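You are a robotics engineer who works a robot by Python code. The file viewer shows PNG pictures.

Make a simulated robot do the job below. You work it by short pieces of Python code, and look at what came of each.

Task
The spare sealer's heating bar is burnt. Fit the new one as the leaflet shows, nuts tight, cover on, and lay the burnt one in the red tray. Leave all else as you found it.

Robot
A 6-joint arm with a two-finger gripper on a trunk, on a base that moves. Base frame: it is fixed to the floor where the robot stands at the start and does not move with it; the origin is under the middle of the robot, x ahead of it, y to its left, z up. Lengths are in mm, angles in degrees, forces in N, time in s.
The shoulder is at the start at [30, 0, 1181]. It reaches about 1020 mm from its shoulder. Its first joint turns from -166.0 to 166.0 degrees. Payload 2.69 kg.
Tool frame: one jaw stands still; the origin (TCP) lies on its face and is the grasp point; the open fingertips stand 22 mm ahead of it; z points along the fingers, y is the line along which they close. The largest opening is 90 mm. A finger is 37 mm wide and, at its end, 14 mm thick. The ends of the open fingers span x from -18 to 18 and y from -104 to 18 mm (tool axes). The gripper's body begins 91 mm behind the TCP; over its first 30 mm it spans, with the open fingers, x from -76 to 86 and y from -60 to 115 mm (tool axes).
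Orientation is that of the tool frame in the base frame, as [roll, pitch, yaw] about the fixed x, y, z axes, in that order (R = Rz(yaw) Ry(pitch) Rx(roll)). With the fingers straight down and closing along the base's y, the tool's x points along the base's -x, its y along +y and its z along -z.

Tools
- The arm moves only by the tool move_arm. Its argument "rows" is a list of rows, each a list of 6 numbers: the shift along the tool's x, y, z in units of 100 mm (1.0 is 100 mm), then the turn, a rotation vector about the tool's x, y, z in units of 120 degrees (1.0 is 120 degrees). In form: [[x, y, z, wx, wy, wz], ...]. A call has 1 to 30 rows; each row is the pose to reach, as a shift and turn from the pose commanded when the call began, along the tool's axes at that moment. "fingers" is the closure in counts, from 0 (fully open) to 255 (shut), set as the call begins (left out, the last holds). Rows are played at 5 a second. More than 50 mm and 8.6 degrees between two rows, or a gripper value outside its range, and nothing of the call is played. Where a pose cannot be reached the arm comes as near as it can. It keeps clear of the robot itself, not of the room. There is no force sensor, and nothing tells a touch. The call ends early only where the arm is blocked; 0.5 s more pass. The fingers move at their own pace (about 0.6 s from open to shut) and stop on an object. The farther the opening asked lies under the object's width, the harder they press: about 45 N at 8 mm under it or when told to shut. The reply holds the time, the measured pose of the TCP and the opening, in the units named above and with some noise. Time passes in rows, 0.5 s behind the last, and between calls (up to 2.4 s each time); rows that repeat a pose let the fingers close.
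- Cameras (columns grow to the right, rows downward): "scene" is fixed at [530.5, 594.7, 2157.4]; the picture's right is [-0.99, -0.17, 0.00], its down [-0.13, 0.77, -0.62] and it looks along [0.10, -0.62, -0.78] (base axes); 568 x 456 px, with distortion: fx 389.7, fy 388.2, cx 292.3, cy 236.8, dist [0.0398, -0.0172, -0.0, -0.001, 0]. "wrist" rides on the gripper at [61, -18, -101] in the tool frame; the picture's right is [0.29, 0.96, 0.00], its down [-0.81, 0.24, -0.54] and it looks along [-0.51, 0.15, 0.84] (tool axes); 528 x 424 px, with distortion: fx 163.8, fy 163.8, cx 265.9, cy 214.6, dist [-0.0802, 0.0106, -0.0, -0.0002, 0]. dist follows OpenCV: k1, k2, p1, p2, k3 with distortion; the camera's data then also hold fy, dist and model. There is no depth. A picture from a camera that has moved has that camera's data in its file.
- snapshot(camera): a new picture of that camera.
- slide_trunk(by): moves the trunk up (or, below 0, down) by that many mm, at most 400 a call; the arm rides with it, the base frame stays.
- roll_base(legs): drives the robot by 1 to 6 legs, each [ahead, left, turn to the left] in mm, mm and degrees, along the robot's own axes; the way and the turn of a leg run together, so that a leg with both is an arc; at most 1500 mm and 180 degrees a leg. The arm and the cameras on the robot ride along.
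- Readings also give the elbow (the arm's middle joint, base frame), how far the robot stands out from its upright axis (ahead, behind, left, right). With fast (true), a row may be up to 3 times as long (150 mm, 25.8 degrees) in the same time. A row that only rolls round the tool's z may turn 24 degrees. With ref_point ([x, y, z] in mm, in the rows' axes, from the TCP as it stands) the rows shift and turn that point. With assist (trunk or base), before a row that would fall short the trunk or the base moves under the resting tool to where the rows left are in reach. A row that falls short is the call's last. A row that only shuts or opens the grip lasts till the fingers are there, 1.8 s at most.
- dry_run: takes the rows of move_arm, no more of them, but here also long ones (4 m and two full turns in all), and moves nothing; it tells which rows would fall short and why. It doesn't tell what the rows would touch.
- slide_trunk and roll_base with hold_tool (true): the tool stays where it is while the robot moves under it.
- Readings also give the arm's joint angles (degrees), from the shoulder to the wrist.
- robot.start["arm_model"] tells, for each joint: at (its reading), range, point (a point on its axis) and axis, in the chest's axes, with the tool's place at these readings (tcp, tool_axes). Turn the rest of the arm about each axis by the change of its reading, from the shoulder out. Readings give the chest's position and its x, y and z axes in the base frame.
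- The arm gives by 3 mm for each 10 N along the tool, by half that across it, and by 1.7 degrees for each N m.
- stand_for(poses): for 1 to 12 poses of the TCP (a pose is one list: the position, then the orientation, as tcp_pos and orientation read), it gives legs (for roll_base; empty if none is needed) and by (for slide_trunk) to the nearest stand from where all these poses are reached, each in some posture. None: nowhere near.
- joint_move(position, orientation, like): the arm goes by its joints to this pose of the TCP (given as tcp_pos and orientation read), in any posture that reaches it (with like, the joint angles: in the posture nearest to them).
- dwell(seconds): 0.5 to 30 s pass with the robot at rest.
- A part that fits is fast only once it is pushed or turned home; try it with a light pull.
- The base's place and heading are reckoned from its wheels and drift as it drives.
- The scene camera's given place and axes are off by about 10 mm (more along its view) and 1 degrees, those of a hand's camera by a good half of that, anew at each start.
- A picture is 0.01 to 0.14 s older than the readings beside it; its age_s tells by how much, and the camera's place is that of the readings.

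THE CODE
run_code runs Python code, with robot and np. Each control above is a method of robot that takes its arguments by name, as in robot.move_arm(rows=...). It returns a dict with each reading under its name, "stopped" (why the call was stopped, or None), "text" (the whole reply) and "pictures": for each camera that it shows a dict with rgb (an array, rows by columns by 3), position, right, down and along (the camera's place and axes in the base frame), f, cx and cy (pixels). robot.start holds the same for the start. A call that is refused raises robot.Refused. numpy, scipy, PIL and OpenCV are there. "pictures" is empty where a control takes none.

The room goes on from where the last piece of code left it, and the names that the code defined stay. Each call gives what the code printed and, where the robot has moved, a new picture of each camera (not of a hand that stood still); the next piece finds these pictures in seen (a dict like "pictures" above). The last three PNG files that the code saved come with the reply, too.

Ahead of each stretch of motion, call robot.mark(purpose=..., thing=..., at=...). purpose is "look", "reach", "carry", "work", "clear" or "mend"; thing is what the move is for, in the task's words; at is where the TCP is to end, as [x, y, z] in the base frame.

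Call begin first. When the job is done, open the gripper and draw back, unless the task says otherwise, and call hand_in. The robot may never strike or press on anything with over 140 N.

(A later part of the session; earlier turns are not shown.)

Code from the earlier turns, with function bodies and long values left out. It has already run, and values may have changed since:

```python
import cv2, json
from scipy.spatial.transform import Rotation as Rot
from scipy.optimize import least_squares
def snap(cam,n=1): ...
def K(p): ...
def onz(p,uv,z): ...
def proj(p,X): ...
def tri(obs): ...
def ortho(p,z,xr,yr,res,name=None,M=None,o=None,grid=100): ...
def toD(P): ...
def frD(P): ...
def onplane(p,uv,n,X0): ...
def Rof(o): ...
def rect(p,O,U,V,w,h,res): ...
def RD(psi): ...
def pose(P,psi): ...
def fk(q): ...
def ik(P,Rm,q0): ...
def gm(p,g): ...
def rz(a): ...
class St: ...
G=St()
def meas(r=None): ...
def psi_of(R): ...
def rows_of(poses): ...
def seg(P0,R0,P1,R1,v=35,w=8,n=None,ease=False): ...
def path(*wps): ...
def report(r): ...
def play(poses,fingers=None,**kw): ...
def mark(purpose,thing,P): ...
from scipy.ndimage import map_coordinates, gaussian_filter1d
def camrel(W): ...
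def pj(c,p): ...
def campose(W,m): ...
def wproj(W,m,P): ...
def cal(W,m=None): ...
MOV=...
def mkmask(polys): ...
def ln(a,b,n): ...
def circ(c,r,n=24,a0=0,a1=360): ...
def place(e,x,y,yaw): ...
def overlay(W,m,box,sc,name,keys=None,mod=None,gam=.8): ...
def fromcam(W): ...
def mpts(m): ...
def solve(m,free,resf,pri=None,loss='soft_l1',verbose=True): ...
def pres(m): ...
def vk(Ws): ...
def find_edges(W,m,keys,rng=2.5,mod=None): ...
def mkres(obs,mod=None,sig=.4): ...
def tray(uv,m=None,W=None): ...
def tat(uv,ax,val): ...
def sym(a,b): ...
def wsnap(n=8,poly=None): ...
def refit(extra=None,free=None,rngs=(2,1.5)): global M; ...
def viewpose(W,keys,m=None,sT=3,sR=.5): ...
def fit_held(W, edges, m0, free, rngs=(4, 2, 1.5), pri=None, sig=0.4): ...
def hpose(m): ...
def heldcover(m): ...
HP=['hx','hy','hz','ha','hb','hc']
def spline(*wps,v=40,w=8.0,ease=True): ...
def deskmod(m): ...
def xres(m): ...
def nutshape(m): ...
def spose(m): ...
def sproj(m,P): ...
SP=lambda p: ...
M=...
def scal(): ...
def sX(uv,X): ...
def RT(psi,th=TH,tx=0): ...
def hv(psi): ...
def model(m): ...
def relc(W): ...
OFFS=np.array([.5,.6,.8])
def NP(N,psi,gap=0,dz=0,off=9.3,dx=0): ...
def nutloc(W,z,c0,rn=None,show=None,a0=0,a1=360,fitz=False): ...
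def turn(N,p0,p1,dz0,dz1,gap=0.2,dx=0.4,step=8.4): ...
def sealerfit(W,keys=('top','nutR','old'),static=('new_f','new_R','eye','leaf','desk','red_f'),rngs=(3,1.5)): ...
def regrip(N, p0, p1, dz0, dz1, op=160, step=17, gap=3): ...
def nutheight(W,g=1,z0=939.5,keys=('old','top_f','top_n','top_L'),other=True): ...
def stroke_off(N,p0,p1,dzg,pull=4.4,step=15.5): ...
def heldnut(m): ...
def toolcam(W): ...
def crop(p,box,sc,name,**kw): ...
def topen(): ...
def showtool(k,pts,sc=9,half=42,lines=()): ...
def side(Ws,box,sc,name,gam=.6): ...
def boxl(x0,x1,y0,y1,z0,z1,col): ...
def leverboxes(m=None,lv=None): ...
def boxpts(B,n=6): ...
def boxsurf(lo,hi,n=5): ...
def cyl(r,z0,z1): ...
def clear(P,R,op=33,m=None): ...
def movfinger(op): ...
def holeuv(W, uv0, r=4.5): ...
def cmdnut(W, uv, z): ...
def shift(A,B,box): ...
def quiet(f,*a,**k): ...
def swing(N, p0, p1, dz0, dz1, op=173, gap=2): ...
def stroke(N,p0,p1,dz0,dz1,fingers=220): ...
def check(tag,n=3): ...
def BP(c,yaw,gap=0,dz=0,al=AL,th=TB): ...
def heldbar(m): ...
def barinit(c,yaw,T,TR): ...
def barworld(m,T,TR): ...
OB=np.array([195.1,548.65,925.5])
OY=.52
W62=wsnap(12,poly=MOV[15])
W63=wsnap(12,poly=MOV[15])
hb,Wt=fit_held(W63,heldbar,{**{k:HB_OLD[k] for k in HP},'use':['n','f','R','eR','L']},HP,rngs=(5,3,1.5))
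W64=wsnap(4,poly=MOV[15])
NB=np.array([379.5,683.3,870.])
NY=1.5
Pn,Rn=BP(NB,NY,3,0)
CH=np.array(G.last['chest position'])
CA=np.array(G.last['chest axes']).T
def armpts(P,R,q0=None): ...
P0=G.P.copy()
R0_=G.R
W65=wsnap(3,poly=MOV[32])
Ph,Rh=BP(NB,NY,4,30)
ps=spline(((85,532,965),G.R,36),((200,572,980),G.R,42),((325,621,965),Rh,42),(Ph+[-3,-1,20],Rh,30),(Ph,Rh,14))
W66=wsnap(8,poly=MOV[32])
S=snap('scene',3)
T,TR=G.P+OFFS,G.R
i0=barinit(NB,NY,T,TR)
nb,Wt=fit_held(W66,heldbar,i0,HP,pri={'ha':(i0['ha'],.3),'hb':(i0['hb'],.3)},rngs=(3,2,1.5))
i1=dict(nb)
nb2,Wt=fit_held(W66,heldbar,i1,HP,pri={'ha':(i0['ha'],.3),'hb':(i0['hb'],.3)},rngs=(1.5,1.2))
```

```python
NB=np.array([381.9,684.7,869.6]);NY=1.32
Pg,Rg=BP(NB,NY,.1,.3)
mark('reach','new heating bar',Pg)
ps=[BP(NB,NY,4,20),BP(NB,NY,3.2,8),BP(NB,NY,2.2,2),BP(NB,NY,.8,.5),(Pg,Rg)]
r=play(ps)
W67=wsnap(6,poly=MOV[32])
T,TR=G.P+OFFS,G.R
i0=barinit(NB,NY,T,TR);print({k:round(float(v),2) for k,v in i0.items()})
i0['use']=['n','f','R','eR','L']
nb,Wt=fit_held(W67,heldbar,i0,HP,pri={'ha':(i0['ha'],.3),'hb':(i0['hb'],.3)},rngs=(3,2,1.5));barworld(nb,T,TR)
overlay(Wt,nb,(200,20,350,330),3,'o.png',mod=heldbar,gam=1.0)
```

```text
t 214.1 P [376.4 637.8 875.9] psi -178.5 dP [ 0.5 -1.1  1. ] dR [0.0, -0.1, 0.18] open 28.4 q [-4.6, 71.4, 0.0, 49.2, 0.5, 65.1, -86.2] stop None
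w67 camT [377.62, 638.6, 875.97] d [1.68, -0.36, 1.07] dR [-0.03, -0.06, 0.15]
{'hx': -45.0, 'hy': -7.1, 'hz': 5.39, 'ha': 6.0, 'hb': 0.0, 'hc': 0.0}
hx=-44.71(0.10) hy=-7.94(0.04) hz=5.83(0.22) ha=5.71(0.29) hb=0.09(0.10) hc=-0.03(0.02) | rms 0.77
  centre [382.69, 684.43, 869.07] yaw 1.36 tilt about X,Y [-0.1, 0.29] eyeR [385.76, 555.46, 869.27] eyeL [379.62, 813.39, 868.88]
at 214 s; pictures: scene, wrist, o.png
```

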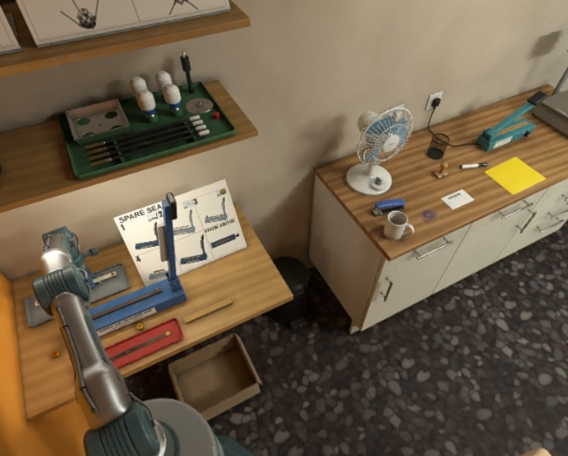

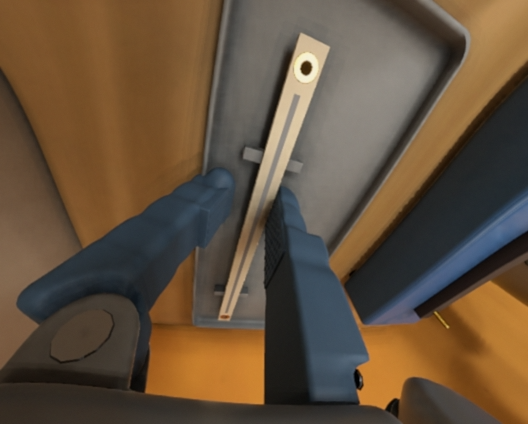

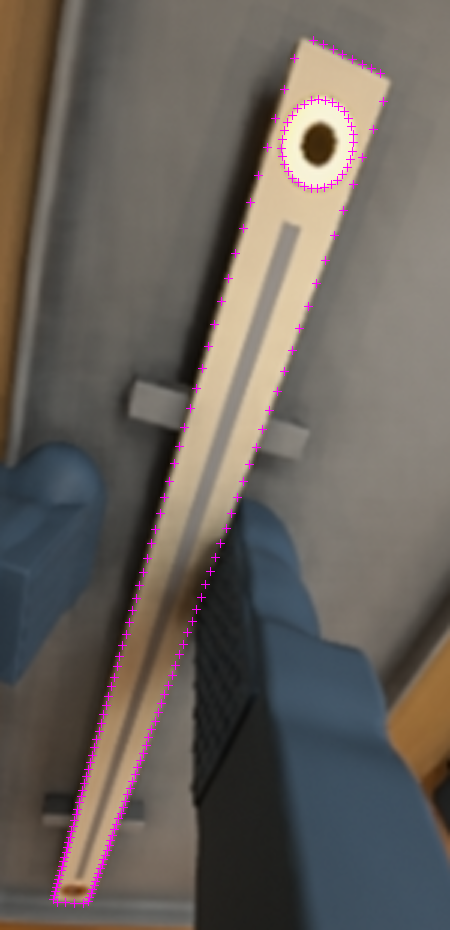

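```python
Pg,Rg=BP(NB,NY,-.5,.3)
r=play([(Pg,Rg),(Pg,Rg)],fingers=236)
W68=wsnap(4,poly=MOV[15])
nb,Wt=fit_held(W68,heldbar,nb,HP,pri={'ha':(6,1),'hb':(0,.5)},rngs=(3,2,1.5))
if 12.5<r['opening']<16.5:
    mark('carry','new heating bar onto the studs',BP(OB,OY,.1,.4)[0])
    r=play([(Pg+[0,0,4],Rg),(Pg+[0,0,18],Rg),(Pg+[-4,-2,42],Rg)])
    W69=wsnap(8,poly=MOV[15])
    nb,Wt=fit_held(W69,heldbar,nb,HP,pri={'ha':(6,2),'hb':(0,1)},rngs=(3,2,1.5))
    overlay(Wt,nb,(200,20,350,330),3,'o.png',mod=heldbar,gam=1.0)
```

```text
t 215.1 P [376.6 637.9 875.6] psi -178.5 dP [ 0.1 -1.   0.7] dR [-0.0, 0.0, 0.18] open 14.6 q [-4.6, 71.5, 0.0, 49.1, 0.4, 65.2, -86.2] stop None
w68 camT [377.84, 638.69, 875.69] d [1.3, -0.28, 0.79] dR [-0.04, -0.0, 0.17]
hx=-44.42(0.11) hy=-7.14(0.05) hz=5.65(0.22) ha=4.75(0.74) hb=-0.08(0.10) hc=0.08(0.02) | rms 0.71
t 216.2 P [372.6 635.2 917.9] psi -178.5 dP [ 0.1 -1.8  1. ] dR [-0.0, 0.0, 0.18] open 14.6 q [-4.5, 66.9, 0.0, 51.9, 0.4, 67.0, -86.3] stop None
w69 camT [372.94, 636.66, 917.68] d [0.4, -0.32, 0.78] dR [-0.04, -0.0, 0.22]
hx=-44.22(0.12) hy=-6.84(0.05) hz=7.00(0.33) ha=4.58(1.03) hb=0.20(0.13) hc=0.01(0.03) | rms 0.67
at 216 s; pictures: scene, wrist, o.png
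```

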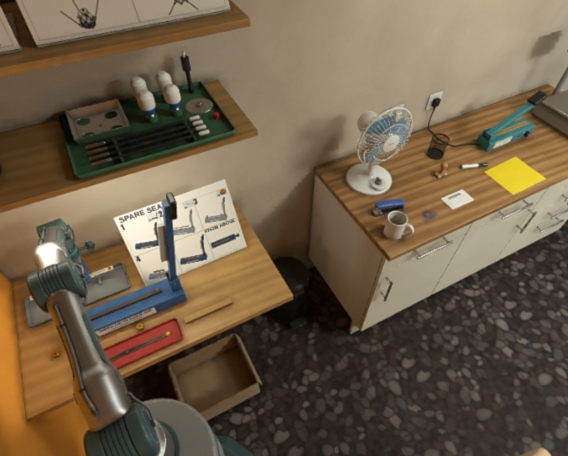

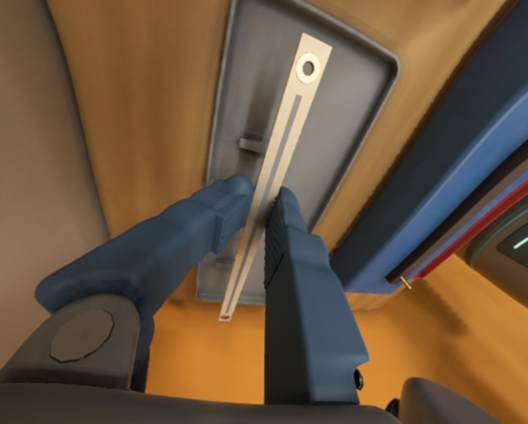

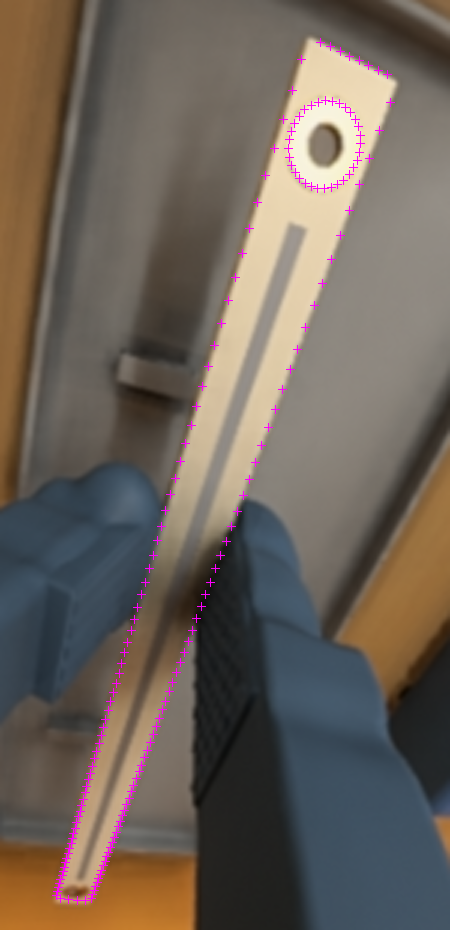

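```python
Ph,Rh=BP(OB,OY,.1,27)
ps=spline(((345,618,958),G.R,35),((270,562,974),Rh,40),(Ph+[8,5,9],Rh,32),(Ph,Rh,8))
print(len(ps),np.round([p[0] for p in ps],0).tolist())
r=play(ps)
W70=wsnap(12,poly=MOV[15])
nb,Wt=fit_held(W70,heldbar,nb,HP,pri={'ha':(6,2),'hb':(0,1)},rngs=(3,2,1.5))
barworld(nb,G.P+OFFS,G.R)
side([W63,W70],(270,20,350,110),7,'a.png',gam=.8)
side([W63,W70],(195,270,265,330),8,'b.png',gam=.8)
for b in [(215,0,280,30),(340,0,400,60),(190,280,215,320),(100,20,215,120),(360,90,440,160)]: print(b,shift(W63,W70,b))
```

```text
9 [[357.0, 627.0, 947.0], [336.0, 612.0, 962.0], [306.0, 589.0, 970.0], [275.0, 566.0, 974.0], [246.0, 545.0, 973.0], [218.0, 524.0, 971.0], [199.0, 510.0, 967.0], [192.0, 505.0, 963.0], [189.0, 503.0, 957.0]]
t 218.8 P [189.7 501.8 957.5] psi -179.5 dP [ 1.1 -1.2  0. ] dR [-0.1, -0.1, -0.02] open 14.6 q [7.6, 39.8, 0.0, 102.0, -1.2, 43.8, -96.3] stop None
w70 camT [188.29, 503.67, 958.61] d [-0.22, 0.68, 1.11] dR [-0.11, -0.21, 0.05]
hx=-45.20(0.12) hy=-7.39(0.05) hz=4.35(0.29) ha=2.72(1.12) hb=0.46(0.13) hc=-0.05(0.03) | rms 1.03
  centre [195.5, 548.86, 953.21] yaw 0.59 tilt about X,Y [-0.48, 3.27] eyeR [196.89, 419.87, 954.22] eyeL [194.1, 677.85, 952.19]
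(215, 0, 280, 30) ([0.92, 2.81], 0.859)
(340, 0, 400, 60) ([-0.94, 3.74], 0.998)
(190, 280, 215, 320) ([0.52, 0.29], 0.91)
(100, 20, 215, 120) ([1.48, 2.33], 0.98)
(360, 90, 440, 160) ([-0.27, 1.5], 0.979)
at 219 s; pictures: scene, wrist, a.png, b.png
```

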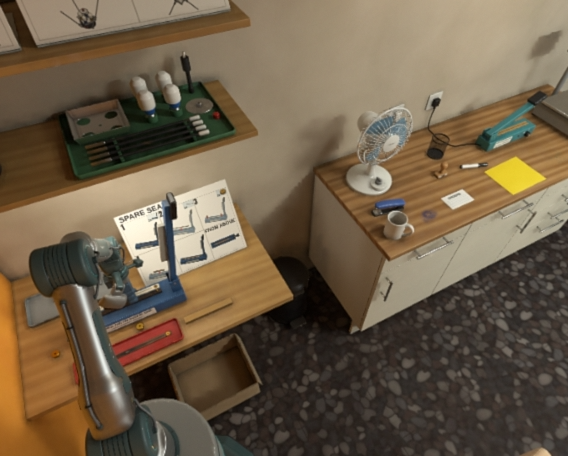

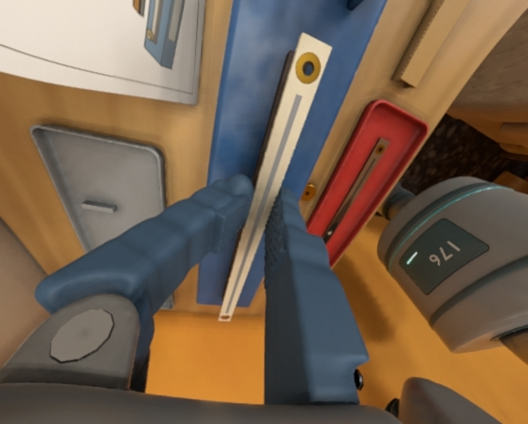

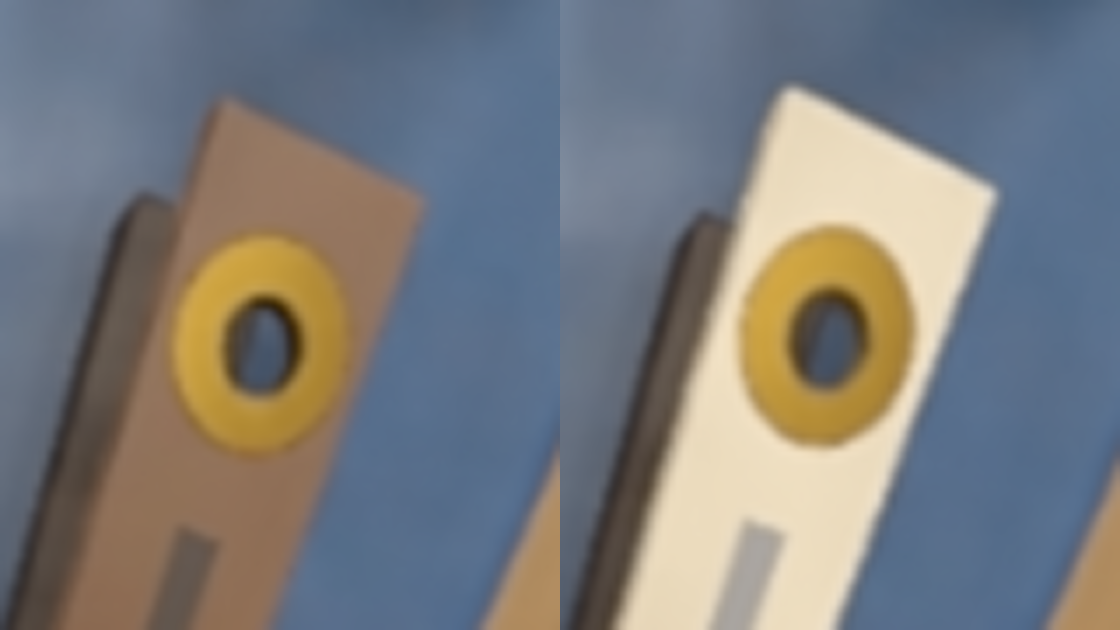

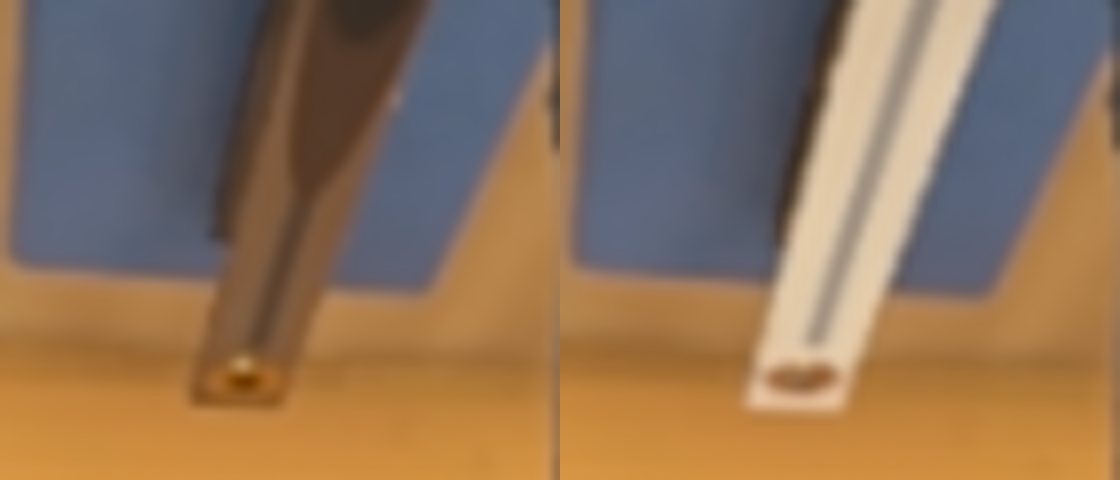

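```python
print(list(model(M).keys()))
barmask=np.array([[296,28],[338,44],[280,200],[235,328],[214,326],[245,190]])
def masked(W):
    Wm=dict(W);mk=W['mask'].copy().astype(np.uint8);cv2.fillPoly(mk,[barmask.astype(np.int32)],0);Wm['mask']=mk.astype(bool);return Wm
for W in (W62,W63,W70):
    m_=viewpose(masked(W),['top','red_f','red_R','leaf','desk'])
overlay(W70,m_,(0,0,528,424),2,'o.png',keys=['top','red','leaf','desk'])
print(G.log[-12:][0][0]);print([ (np.round(a[0],1).tolist(),np.round(toD(a[2])-a[0],1).tolist()) for a in G.log[-12:]])
```

```text
['cov_n', 'cov_f', 'cov_R', 'cov_L', 'nutR', 'bar_nR', 'bar_fR', 'nutL', 'bar_nL', 'bar_fL', 'top_f', 'top_n', 'top_L', 'new_n', 'new_f', 'new_R', 'new_L', 'eyeR', 'eyeL', 'red_n', 'red_f', 'red_R', 'red_L', 'leaf_s', 'leaf_b', 'desk', 'old_n', 'old_f']
w62 vis T [189.26, 501.95, 931.76] cam [188.98, 502.73, 930.56] read [190.57, 502.82, 931.9] dR vis [0.31, 0.13, -0.03] dR read [0.02, -0.1, -0.04] rms 1.29
w63 vis T [188.5, 502.53, 957.72] cam [187.79, 504.38, 957.76] read [189.65, 502.76, 957.5] dR vis [0.1, -0.1, -0.07] dR read [-0.05, -0.14, -0.05] rms 0.79
w70 vis T [189.07, 501.35, 957.96] cam [188.29, 503.67, 958.61] read [189.66, 501.76, 957.5] dR vis [0.19, 0.1, -0.09] dR read [0.01, 0.1, -0.07] rms 0.96
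[121.6 525.7 873.8]
[([121.6, 525.7, 873.8], [0.5, -1.0, -1.6]), ([185.7, 503.0, 952.5], [0.2, -1.1, 1.0]), ([188.5, 503.0, 930.9], [1.7, -0.3, 1.0]), ([188.5, 503.0, 930.9], [2.1, -0.2, 1.0]), ([188.5, 503.0, 957.5], [1.1, -0.2, 0.0]), ([41.4, 519.3, 875.0], [1.7, 0.1, 0.5]), ([40.4, 519.3, 905.0], [-0.2, -0.7, 0.9]), ([369.8, 637.4, 905.0], [0.6, -1.0, 1.0]), ([375.9, 639.0, 874.9], [0.5, -1.1, 1.0]), ([376.5, 639.0, 874.9], [0.1, -1.0, 0.7]), ([372.5, 637.0, 916.9], [0.1, -1.8, 1.0]), ([188.5, 503.0, 957.5], [1.1, -1.2, 0.0])]
at 219 s; pictures: o.png
```

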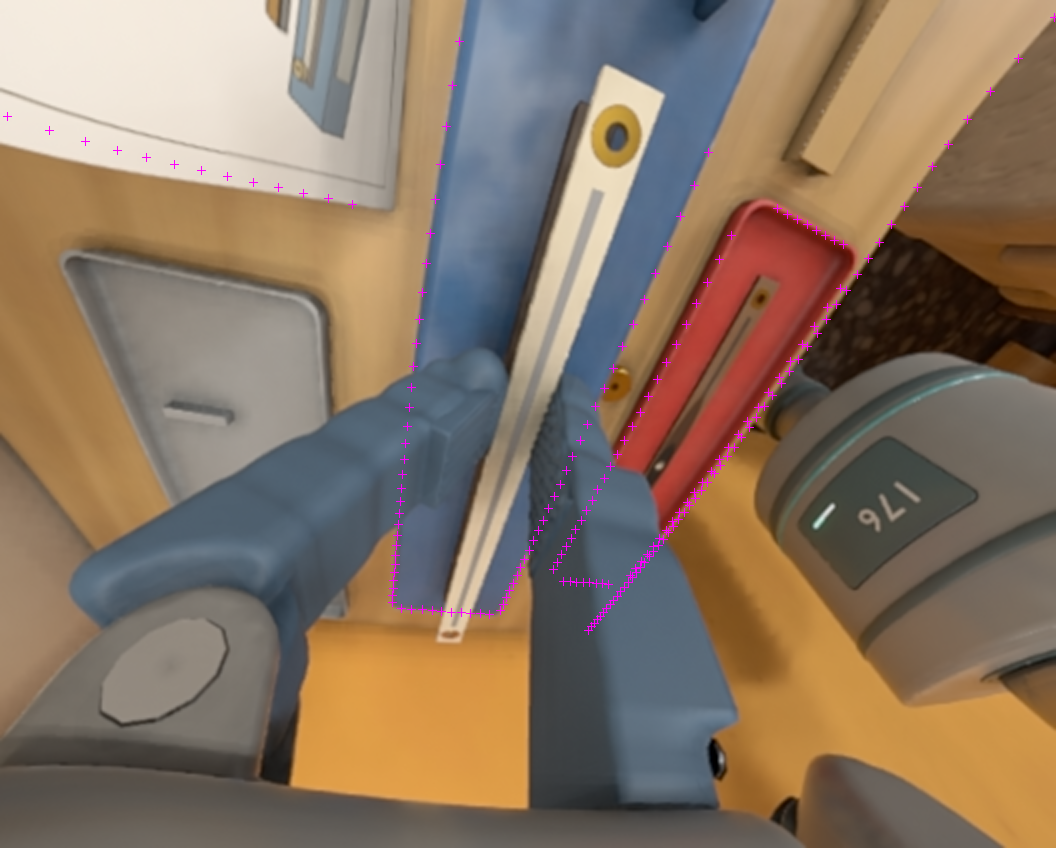

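```python
from scipy.ndimage import gaussian_filter
def hp(W):
    g=np.log(W['rgb']+8.);return np.stack([gaussian_filter(g[...,c],.8)-gaussian_filter(g[...,c],5) for c in range(3)],2)
def pixrays(W,uv):
    n=cv2.undistortPointsIter(np.array(uv,float).reshape(-1,1,2),K(W),np.array(W['dist'],float),None,None,(3,100,1e-9)).reshape(-1,2);return np.c_[n,np.ones(len(n))]
def scene_pts(W,m,extra=None,er=13):
    mk=W['mask'].astype(np.uint8).copy()
    if extra is not None: cv2.fillPoly(mk,[np.array(extra,np.int32)],0)
    mk[:3]=0;mk[-3:]=0;mk[:,:3]=0;mk[:,-3:]=0
    mk=cv2.erode(mk,np.ones((er,er),np.uint8));v,u=np.nonzero(mk);uv=np.c_[u,v].astype(float)
    o,R=campose(W,m);d=pixrays(W,uv)@R.T;ok=d[:,2]<-.05;uv,d=uv[ok],d[ok]
    at=lambda z:o+d*((z-o[2])/d[:,2])[:,None]
    A=at(911.0);B=at(855.)
    L=(A[:,:2]-[m['sx'],m['sy']])@rz(m['syaw']);top=(abs(L[:,0])<49)&(L[:,1]>-170)&(L[:,1]<188)
    Lb=(B[:,:2]-[m['sx'],m['sy']])@rz(m['syaw'])
    desk=(~top)&(B[:,0]>-8)&(B[:,0]<480)&(B[:,1]>150)&(B[:,1]<860)&~((abs(Lb[:,0])<60)&(Lb[:,1]<200))&~((abs(L[:,0])<60)&(L[:,1]<-170))
    X=np.where(top[:,None],A,B);s=top|desk
    return uv[s],X[s],top[s]
def relpose(Wa,Wb,extra=None,m=None,only=None,x0=None):
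    # pose of Wb's hand when Wa's is taken as given
    m=m or M;Wa=dict(Wa);Wa['key']='none';uv,X,top=scene_pts(Wa,m,extra)
    if only=='top': uv,X=uv[top],X[top]
    A,B=hp(Wa),hp(Wb);a=A[uv[:,1].astype(int),uv[:,0].astype(int)]
    g=np.linalg.norm(np.stack(np.gradient(A.mean(2))),axis=0)[uv[:,1].astype(int),uv[:,0].astype(int)];s=g>np.percentile(g,60);uv,X,a=uv[s],X[s],a[s]
    Wq=dict(Wb);Wq['key']='none'
    def f(x):
        Wq['T']=Wb['T']+x[:3];Wq['TR']=Rot.from_rotvec(np.radians(x[3:6])).as_matrix()@Wb['TR'];q=wproj(Wq,m,X)
        return (np.stack([map_coordinates(B[...,c],[q[:,1],q[:,0]],order=1,mode='nearest') for c in range(3)],1)-a).ravel()
    o=least_squares(f,np.zeros(6) if x0 is None else x0,loss='cauchy',f_scale=.01,diff_step=None,x_scale=[1,1,1,.3,.3,.3],jac=lambda x:np.stack([(f(x+e)-f(x-e))/(2*e.sum()) for e in np.diag([.1,.1,.1,.03,.03,.03])],1))
    T=Wb['T']+o.x[:3];TR=Rot.from_rotvec(np.radians(o.x[3:6])).as_matrix()@Wb['TR']
    print('rel dT',np.round(T-Wa['T'],2).tolist(),'dR',np.round(np.degrees(Rot.from_matrix(TR@Wa['TR'].T).as_rotvec()),3).tolist(),len(X),'res %.4f'%np.median(abs(o.fun)))
    return T,TR
def fixpose(W,T,TR):
    q=dict(W);q['T']=np.array(T,float);q['TR']=TR;q['key']='none';return q
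P63,R63=BP(OB,OY,.1,27)
A63=fixpose(W63,P63+OFFS,R63)
T70,R70=relpose(A63,W70,barmask)
T62,R62=relpose(A63,W62,barmask)
relpose(fixpose(W70,T70,R70),W63,barmask);
```

```text
rel dT [0.63, -1.39, 0.32] dR [-0.079, -0.176, -0.054] 30016 res 0.0101
rel dT [0.7, -0.21, -26.79] dR [-0.28, 0.073, -0.095] 30016 res 0.0251
rel dT [-0.62, 1.44, -0.38] dR [0.06, 0.199, 0.063] 29898 res 0.0095
at 219 s; pictures: none, as the robot has not moved
```

```python
def heldbar2(m):
    o,R=hpose(m);w,l=m['w_'],141.0
    E=dict(n=ln([-l+3,w,0],[l-3,w,0],90),f=ln([-l+3,-m['w2_'],0],[l-3,-m['w2_'],0],90),eR=circ([129,0,0],m['re_'],48),hR=circ([129,0,0],m['rh_'],24),eL=circ([-129,0,0],m['rl_'],16),
           sn=ln([-110,m['s_'],0],[108,m['s_'],0],70),sf=ln([-110,-m['s_'],0],[108,-m['s_'],0],70),R=ln([m['l_'],-6,0],[m['l_'],6,0],8))
    return {k:(e[0]@R.T+o,e[1]@R.T) for k,e in E.items() if k in m.get('use',E)}
def barfit(W,m0,use,hz=6.6,verbose=True):
    m0=dict(m0);m0.update(w_=7.85,w2_=7.85,re_=6.2,rh_=3.0,rl_=6,s_=1.5,l_=141.,use=use)
    pri={'ha':(5.5,.5),'hb':(0,.15),'hz':(hz,.15),'w_':(7.85,.5),'w2_':(7.85,.5),'re_':(6.2,.5),'rh_':(3,.5),'rl_':(6,1),'s_':(1.5,.5),'l_':(141,1)}
    m,Wt=fit_held(W,heldbar2,m0,HP+['w_','w2_','re_','rh_','rl_','s_','l_'],pri=pri,rngs=(1.8,1.2,1.0))
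    o,R=hpose(m);print('    eyeR',np.round(o+R@[129,0,0],2),'eyeL',np.round(o+R@[-129,0,0],2));return m,Wt
b63,Wt=barfit(W63,hb,['n','f','eR','hR','eL','R'])
b62,Wt=barfit(W62,hb,['eR','hR','eL','R','n'])
b70,Wt=barfit(W70,hb,['n','f','eR','hR','eL','R','sn','sf'])
overlay(Wt,b70,(270,20,350,110),9,'o.png',mod=heldbar2)
overlay(Wt,b70,(200,270,260,330),12,'o2.png',mod=heldbar2)
b69,Wt=barfit(W69,hb,['n','f','eR','hR','eL','R','sn','sf'])
b64,Wt=barfit(W64,hb,['n','f','eR','hR','eL','R'])
```

```text
hx=-44.62(0.08) hy=-7.01(0.06) hz=6.62(0.13) ha=5.61(0.47) hb=-0.11(0.09) hc=-0.03(0.02) re_=6.20(0.03) rh_=2.95(0.04) rl_=5.77(0.24) s_=1.50(0.50) l_=140.73(0.07) | rms 0.67
    eyeR [84.4 -7.1  6.9] eyeL [-173.6   -7.     6.4]
hx=-44.65(0.08) hy=-6.88(0.07) hz=6.51(0.14) ha=5.56(0.47) hb=-0.15(0.09) hc=-0.09(0.03) re_=6.25(0.04) rh_=3.03(0.05) rl_=6.98(0.22) s_=1.50(0.50) l_=140.74(0.08) | rms 0.78
    eyeR [84.3 -7.1  6.9] eyeL [-173.7   -6.7    6.2]
hx=-44.11(0.08) hy=-6.82(0.03) hz=6.44(0.13) ha=5.84(0.46) hb=-0.19(0.09) hc=0.01(0.02) re_=6.48(0.03) rh_=2.97(0.04) rl_=5.65(0.21) s_=1.67(0.03) l_=140.93(0.07) | rms 0.35
    eyeR [84.9 -6.8  6.9] eyeL [-173.1   -6.8    6. ]
hx=-44.03(0.08) hy=-6.82(0.03) hz=6.47(0.13) ha=5.86(0.47) hb=-0.24(0.09) hc=0.05(0.02) re_=6.17(0.03) rh_=2.95(0.04) rl_=5.68(0.21) s_=1.67(0.03) l_=140.91(0.07) | rms 0.36
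    eyeR [85.  -6.7  7. ] eyeL [-173.    -6.9    5.9]
hx=-44.75(0.08) hy=-6.86(0.06) hz=6.55(0.13) ha=5.58(0.47) hb=-0.06(0.09) hc=-0.07(0.02) re_=6.59(0.04) rh_=2.98(0.04) rl_=6.36(0.23) s_=1.50(0.50) l_=140.84(0.07) | rms 0.72
    eyeR [84.2 -7.   6.7] eyeL [-173.8   -6.7    6.4]
at 219 s; pictures: o.png, o2.png
```

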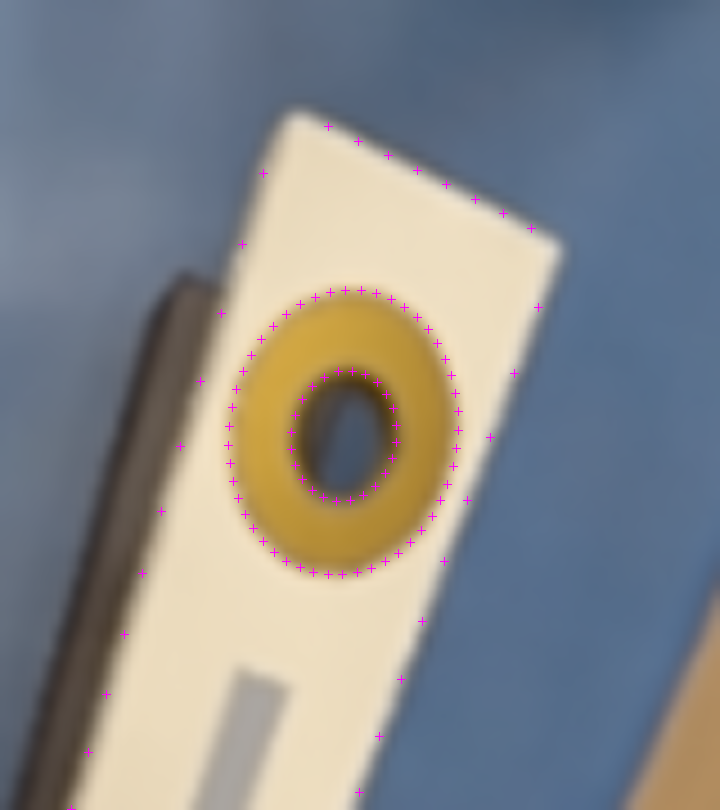

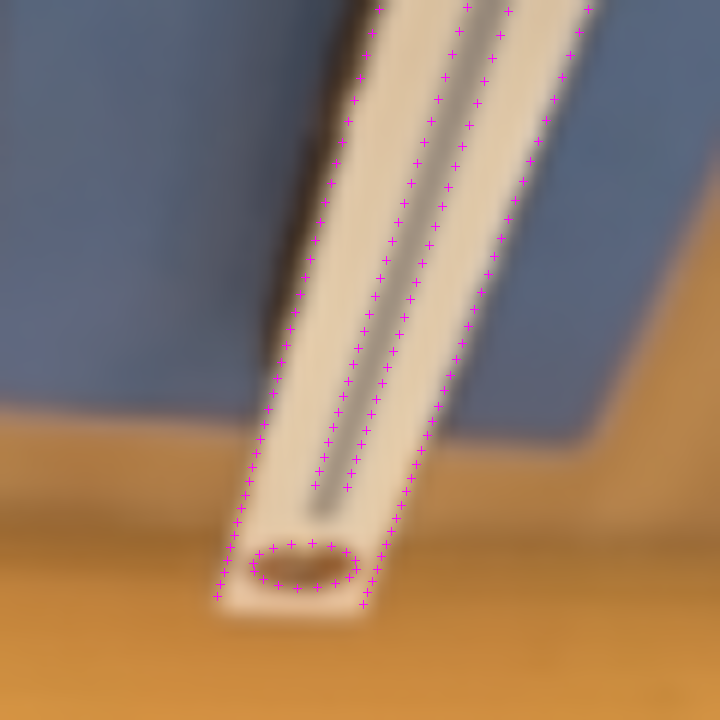

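```python
COR=np.array([.35,1.8,0])
def BQ(dz,cor=None,dyaw=0):
    P,R=BP(OB,OY+dyaw,.1,dz);return P+(COR if cor is None else cor),R
r=play([BQ(21),BQ(17.5)])
W71=wsnap(12,poly=MOV[15])
T71,R71=relpose(A63,W71,barmask)
A62=fixpose(W62,T62,R62);T71b,R71b=relpose(A62,W71,barmask)
print(T71-T62,T71b-T62)
crop(W71,(290,48,326,88),24,'a.png',gam=.8)
```

```text
t 219.7 P [188.6 504.7 949. ] psi -179.5 dP [-0.3 -0.1  1. ] dR [-0.1, -0.1, -0.02] open 14.6 q [7.3, 40.8, 0.0, 102.1, -1.2, 42.8, -96.1] stop None
w71 camT [189.06, 505.32, 948.95] d [0.2, 0.53, 0.95] dR [-0.09, -0.17, 0.06]
rel dT [0.79, 1.6, -9.85] dR [-0.226, -0.061, 0.067] 30016 res 0.0150
rel dT [0.14, 1.97, 16.92] dR [-0.056, -0.155, 0.149] 33585 res 0.0228
[ 0.1  1.8 16.9] [ 0.1  2.  16.9]
at 220 s; pictures: scene, wrist, a.png
```

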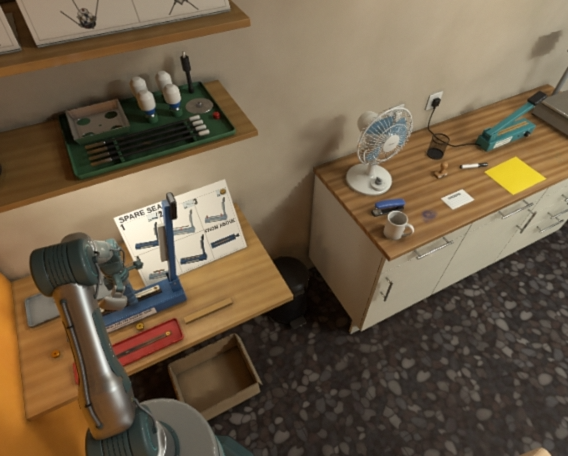

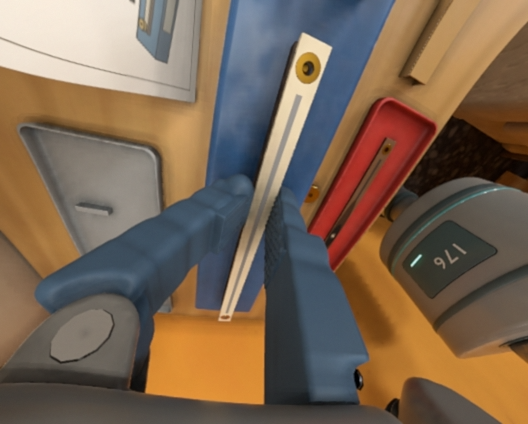

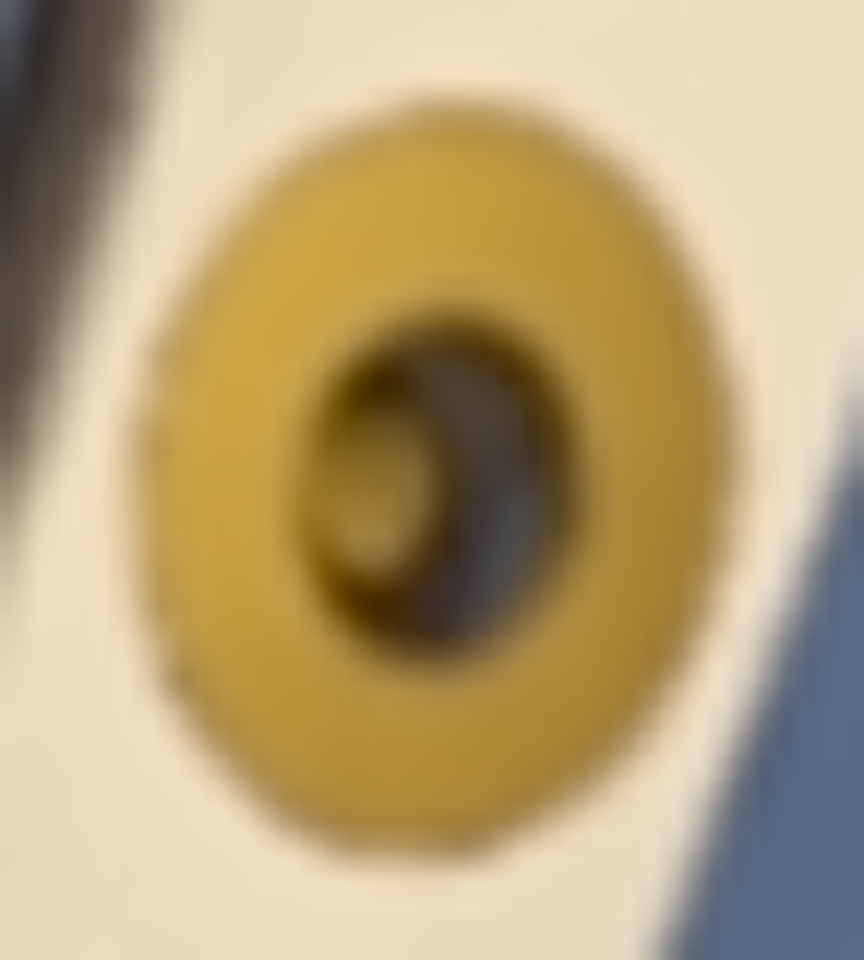

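```python
b71,Wt=barfit(W71,b70,['n','f','eR','hR','eL','R','sn','sf'])
def eyes(b,T,TR):
    o,R=hpose(b);return T+TR@(o+R@[129,0,0]),T+TR@(o+R@[-129,0,0])
print('old seated',np.round(eyes(b62,T62,R62),2).tolist());print('old lifted',np.round(eyes(b63,A63['T'],A63['TR']),2).tolist())
print('new 70',np.round(eyes(b70,T70,R70),2).tolist());print('new 71',np.round(eyes(b71,T71,R71),2).tolist(),np.round(eyes(b71,T71b,R71b),2).tolist())
A71=fixpose(W71,T71,R71)
eR62,eL62=eyes(b62,T62,R62)
def studpts(c,zs,r=2.5): return np.vstack([circ([c[0],c[1],z],r,16)[0] for z in zs])
crop(A62,(290,40,336,88),18,'a.png',gam=.7,pts=wproj(A62,M,studpts(eR62,[937])))
crop(A71,(290,48,326,88),20,'b.png',gam=.7,pts=wproj(A71,M,studpts(eR62,[937])))
crop(A62,(205,295,250,330),18,'c.png',gam=.7,pts=wproj(A62,M,studpts(eL62,[937])))
```

```text
hx=-44.09(0.08) hy=-6.82(0.03) hz=6.46(0.13) ha=5.80(0.46) hb=-0.22(0.09) hc=0.01(0.02) re_=6.48(0.03) rh_=3.00(0.04) rl_=5.64(0.21) s_=1.67(0.03) l_=140.96(0.07) | rms 0.33
    eyeR [84.9 -6.8  7. ] eyeL [-173.1   -6.9    6. ]
old seated [[196.66, 419.05, 924.35], [194.4, 677.03, 923.82]]
old lifted [[196.08, 419.27, 950.74], [193.68, 677.26, 951.23]]
new 70 [[196.4, 417.35, 951.23], [194.42, 675.35, 951.7]]
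new 71 [[196.7, 420.32, 941.18], [194.22, 678.31, 941.12]] [[196.74, 420.47, 941.32], [194.32, 678.46, 940.76]]
at 220 s; pictures: a.png, b.png, c.png
```

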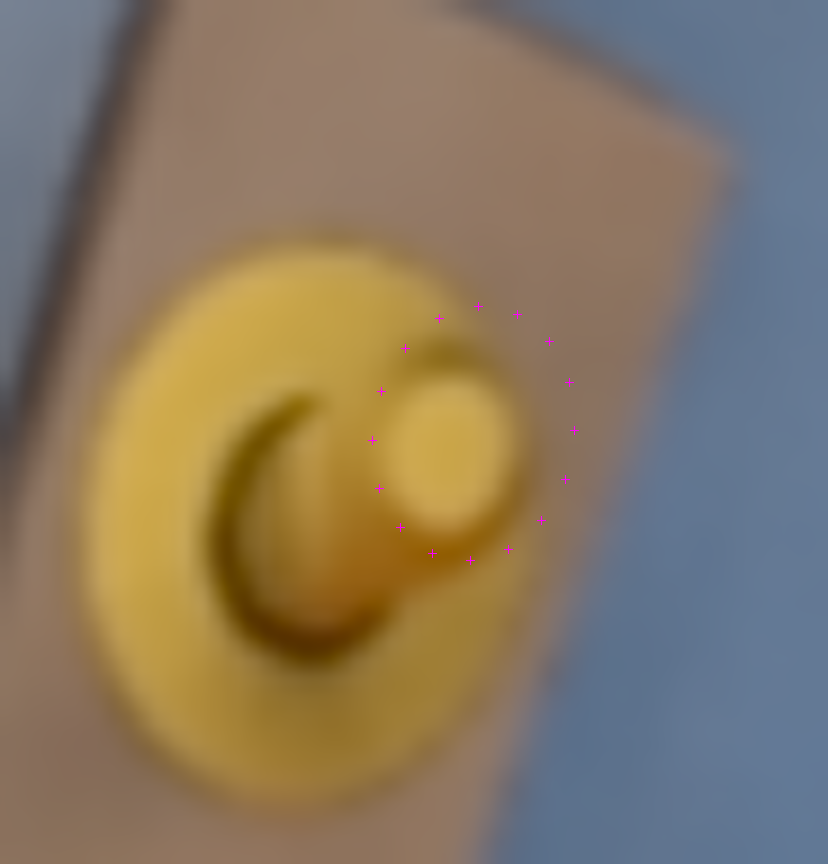

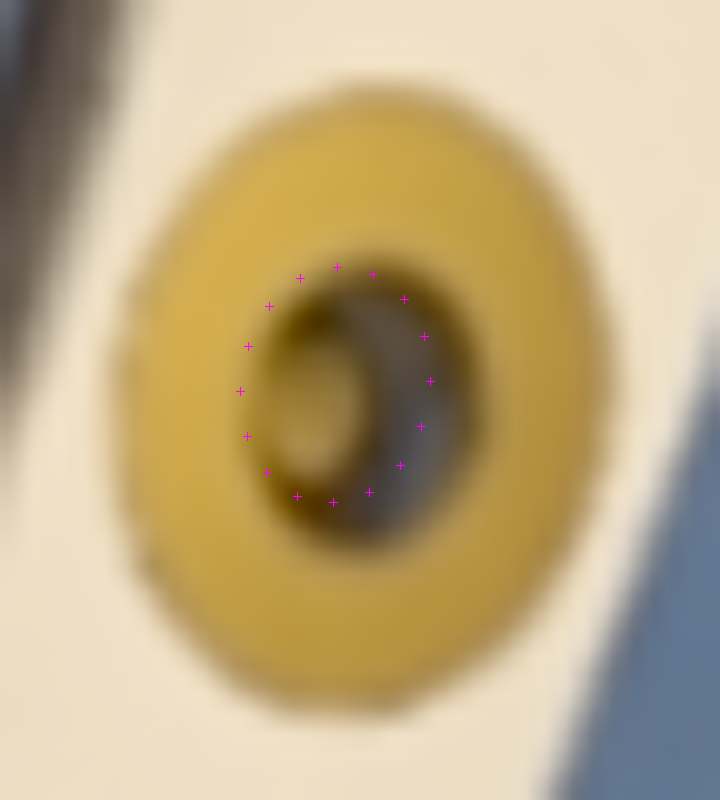

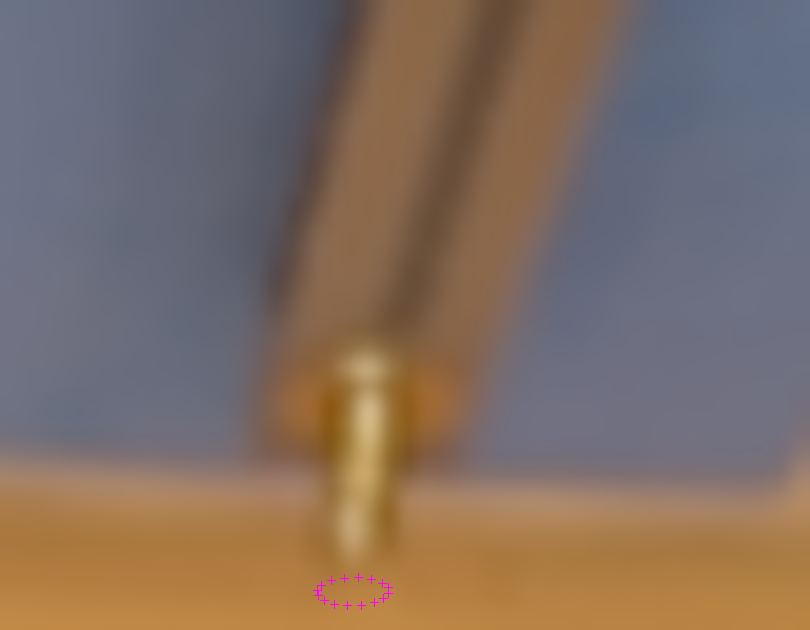

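```python
COR=np.array([.3,.85,0])
r=play([BQ(17),BQ(15.5),BQ(13.5),BQ(11.5)])
W72=wsnap(12,poly=MOV[15])
T72,R72=relpose(A62,W72,barmask)
b72,Wt=barfit(W72,b70,['n','f','eR','eL','R','sn','sf'])
print(np.round(eyes(b72,T72,R72),2).tolist())
side([W71,W72],(290,48,326,88),14,'a.png',gam=.8);side([W71,W72],(205,295,250,330),12,'b.png',gam=.8)
```

```text
t 220.6 P [189.4 502.4 942.9] psi -179.5 dP [ 0.5 -1.5  0.9] dR [-0.1, -0.1, -0.02] open 14.6 q [7.4, 41.4, 0.0, 102.1, -1.2, 42.2, -96.1] stop None
w72 camT [188.25, 504.35, 942.66] d [-0.56, 0.51, 0.66] dR [-0.03, -0.08, 0.01]
rel dT [0.02, 1.17, 10.98] dR [-0.093, -0.091, 0.123] 33585 res 0.0173
hx=-44.11(0.08) hy=-6.83(0.03) hz=6.46(0.13) ha=5.82(0.47) hb=-0.22(0.09) hc=0.01(0.02) re_=6.49(0.03) rh_=3.00(0.50) rl_=5.58(0.21) s_=1.67(0.03) l_=140.97(0.08) | rms 0.33
    eyeR [84.9 -6.8  7. ] eyeL [-173.1   -6.9    6. ]
[[196.57, 419.68, 935.41], [194.26, 677.67, 934.72]]
at 221 s; pictures: scene, wrist, a.png, b.png
```

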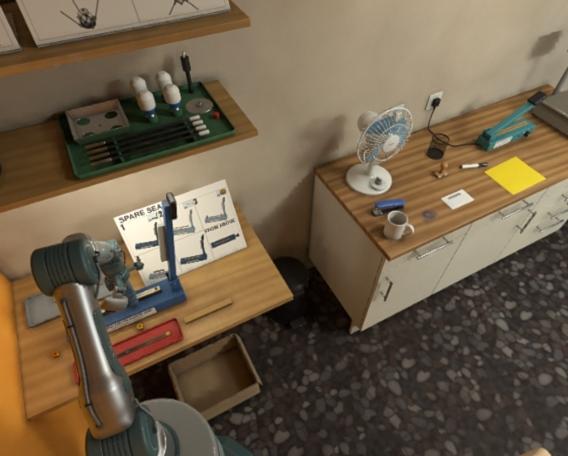

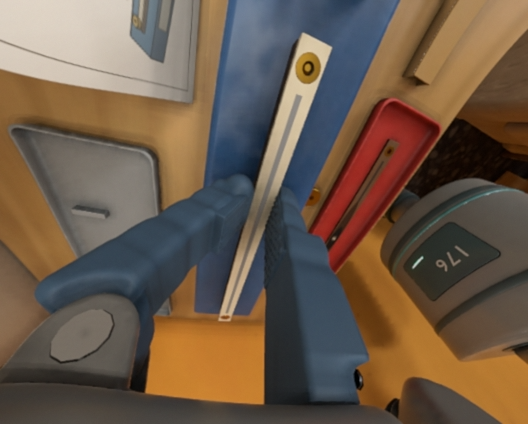

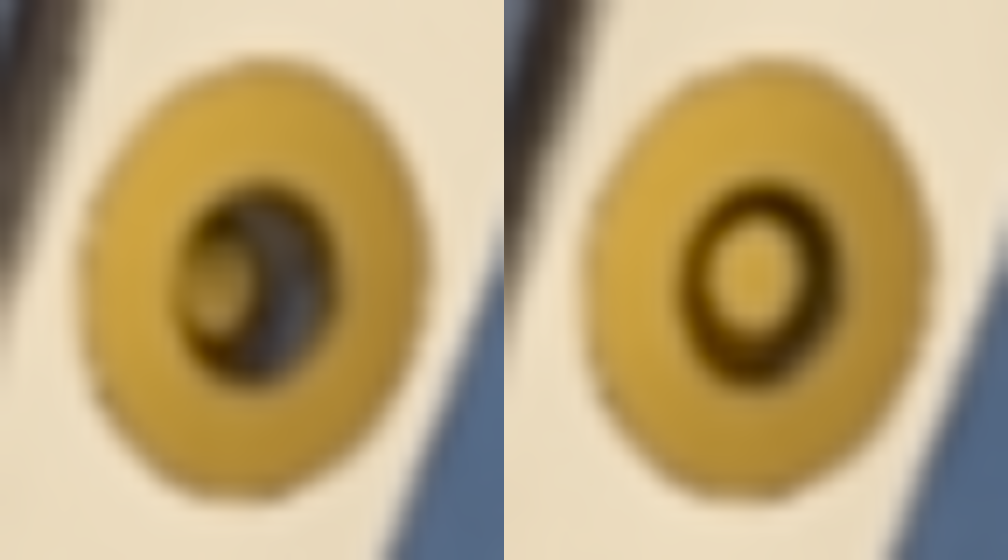

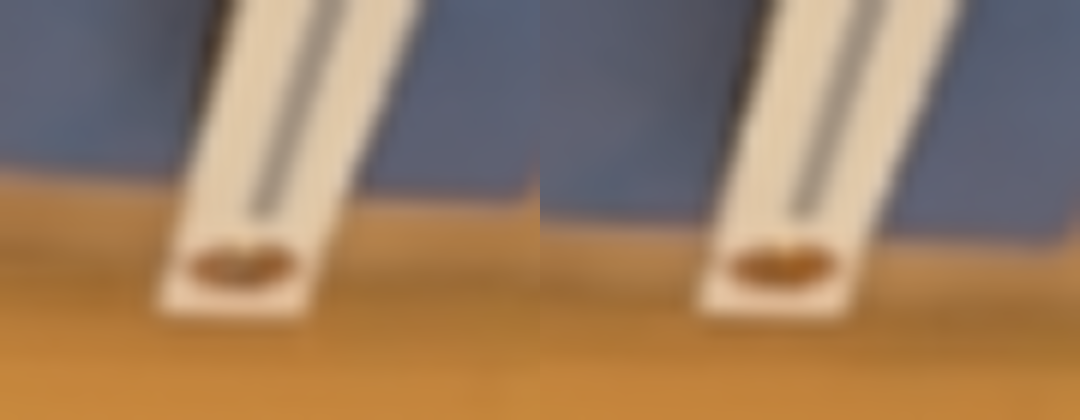

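```python
COR=np.array([.3,.6,0])
r=play([BQ(8),BQ(4),BQ(1.2),BQ(-.1)])
W73=wsnap(12,poly=MOV[15])
T73,R73=relpose(A62,W73,barmask)
b73,Wt=barfit(W73,b70,['n','f','eR','eL','R','sn','sf'])
print(np.round(eyes(b73,T73,R73),2).tolist())
side([W62,W73],(280,30,340,100),9,'a.png',gam=.8);side([W62,W73],(205,295,250,330),12,'b.png',gam=.8)
```

```text
t 221.6 P [190.1 502.2 931. ] psi -179.4 dP [ 1.3 -1.4  0.6] dR [0.0, -0.1, 0.08] open 14.6 q [7.5, 42.6, 0.0, 101.9, -1.1, 41.1, -96.3] stop None
w73 camT [189.12, 503.3, 932.34] d [0.32, -0.3, 1.94] dR [-0.01, -0.15, 0.12]
rel dT [0.55, 1.19, -0.2] dR [-0.073, -0.18, 0.172] 33585 res 0.0106
hx=-44.07(0.08) hy=-6.79(0.03) hz=6.50(0.13) ha=5.67(0.47) hb=-0.29(0.09) hc=-0.02(0.02) re_=6.53(0.03) rh_=3.00(0.50) rl_=5.56(0.21) s_=1.67(0.03) l_=140.99(0.08) | rms 0.38
    eyeR [84.9 -6.8  7.2] eyeL [-173.1   -6.7    5.8]
[[197.2, 419.67, 924.01], [194.55, 677.65, 923.72]]
at 222 s; pictures: scene, wrist, a.png, b.png
```

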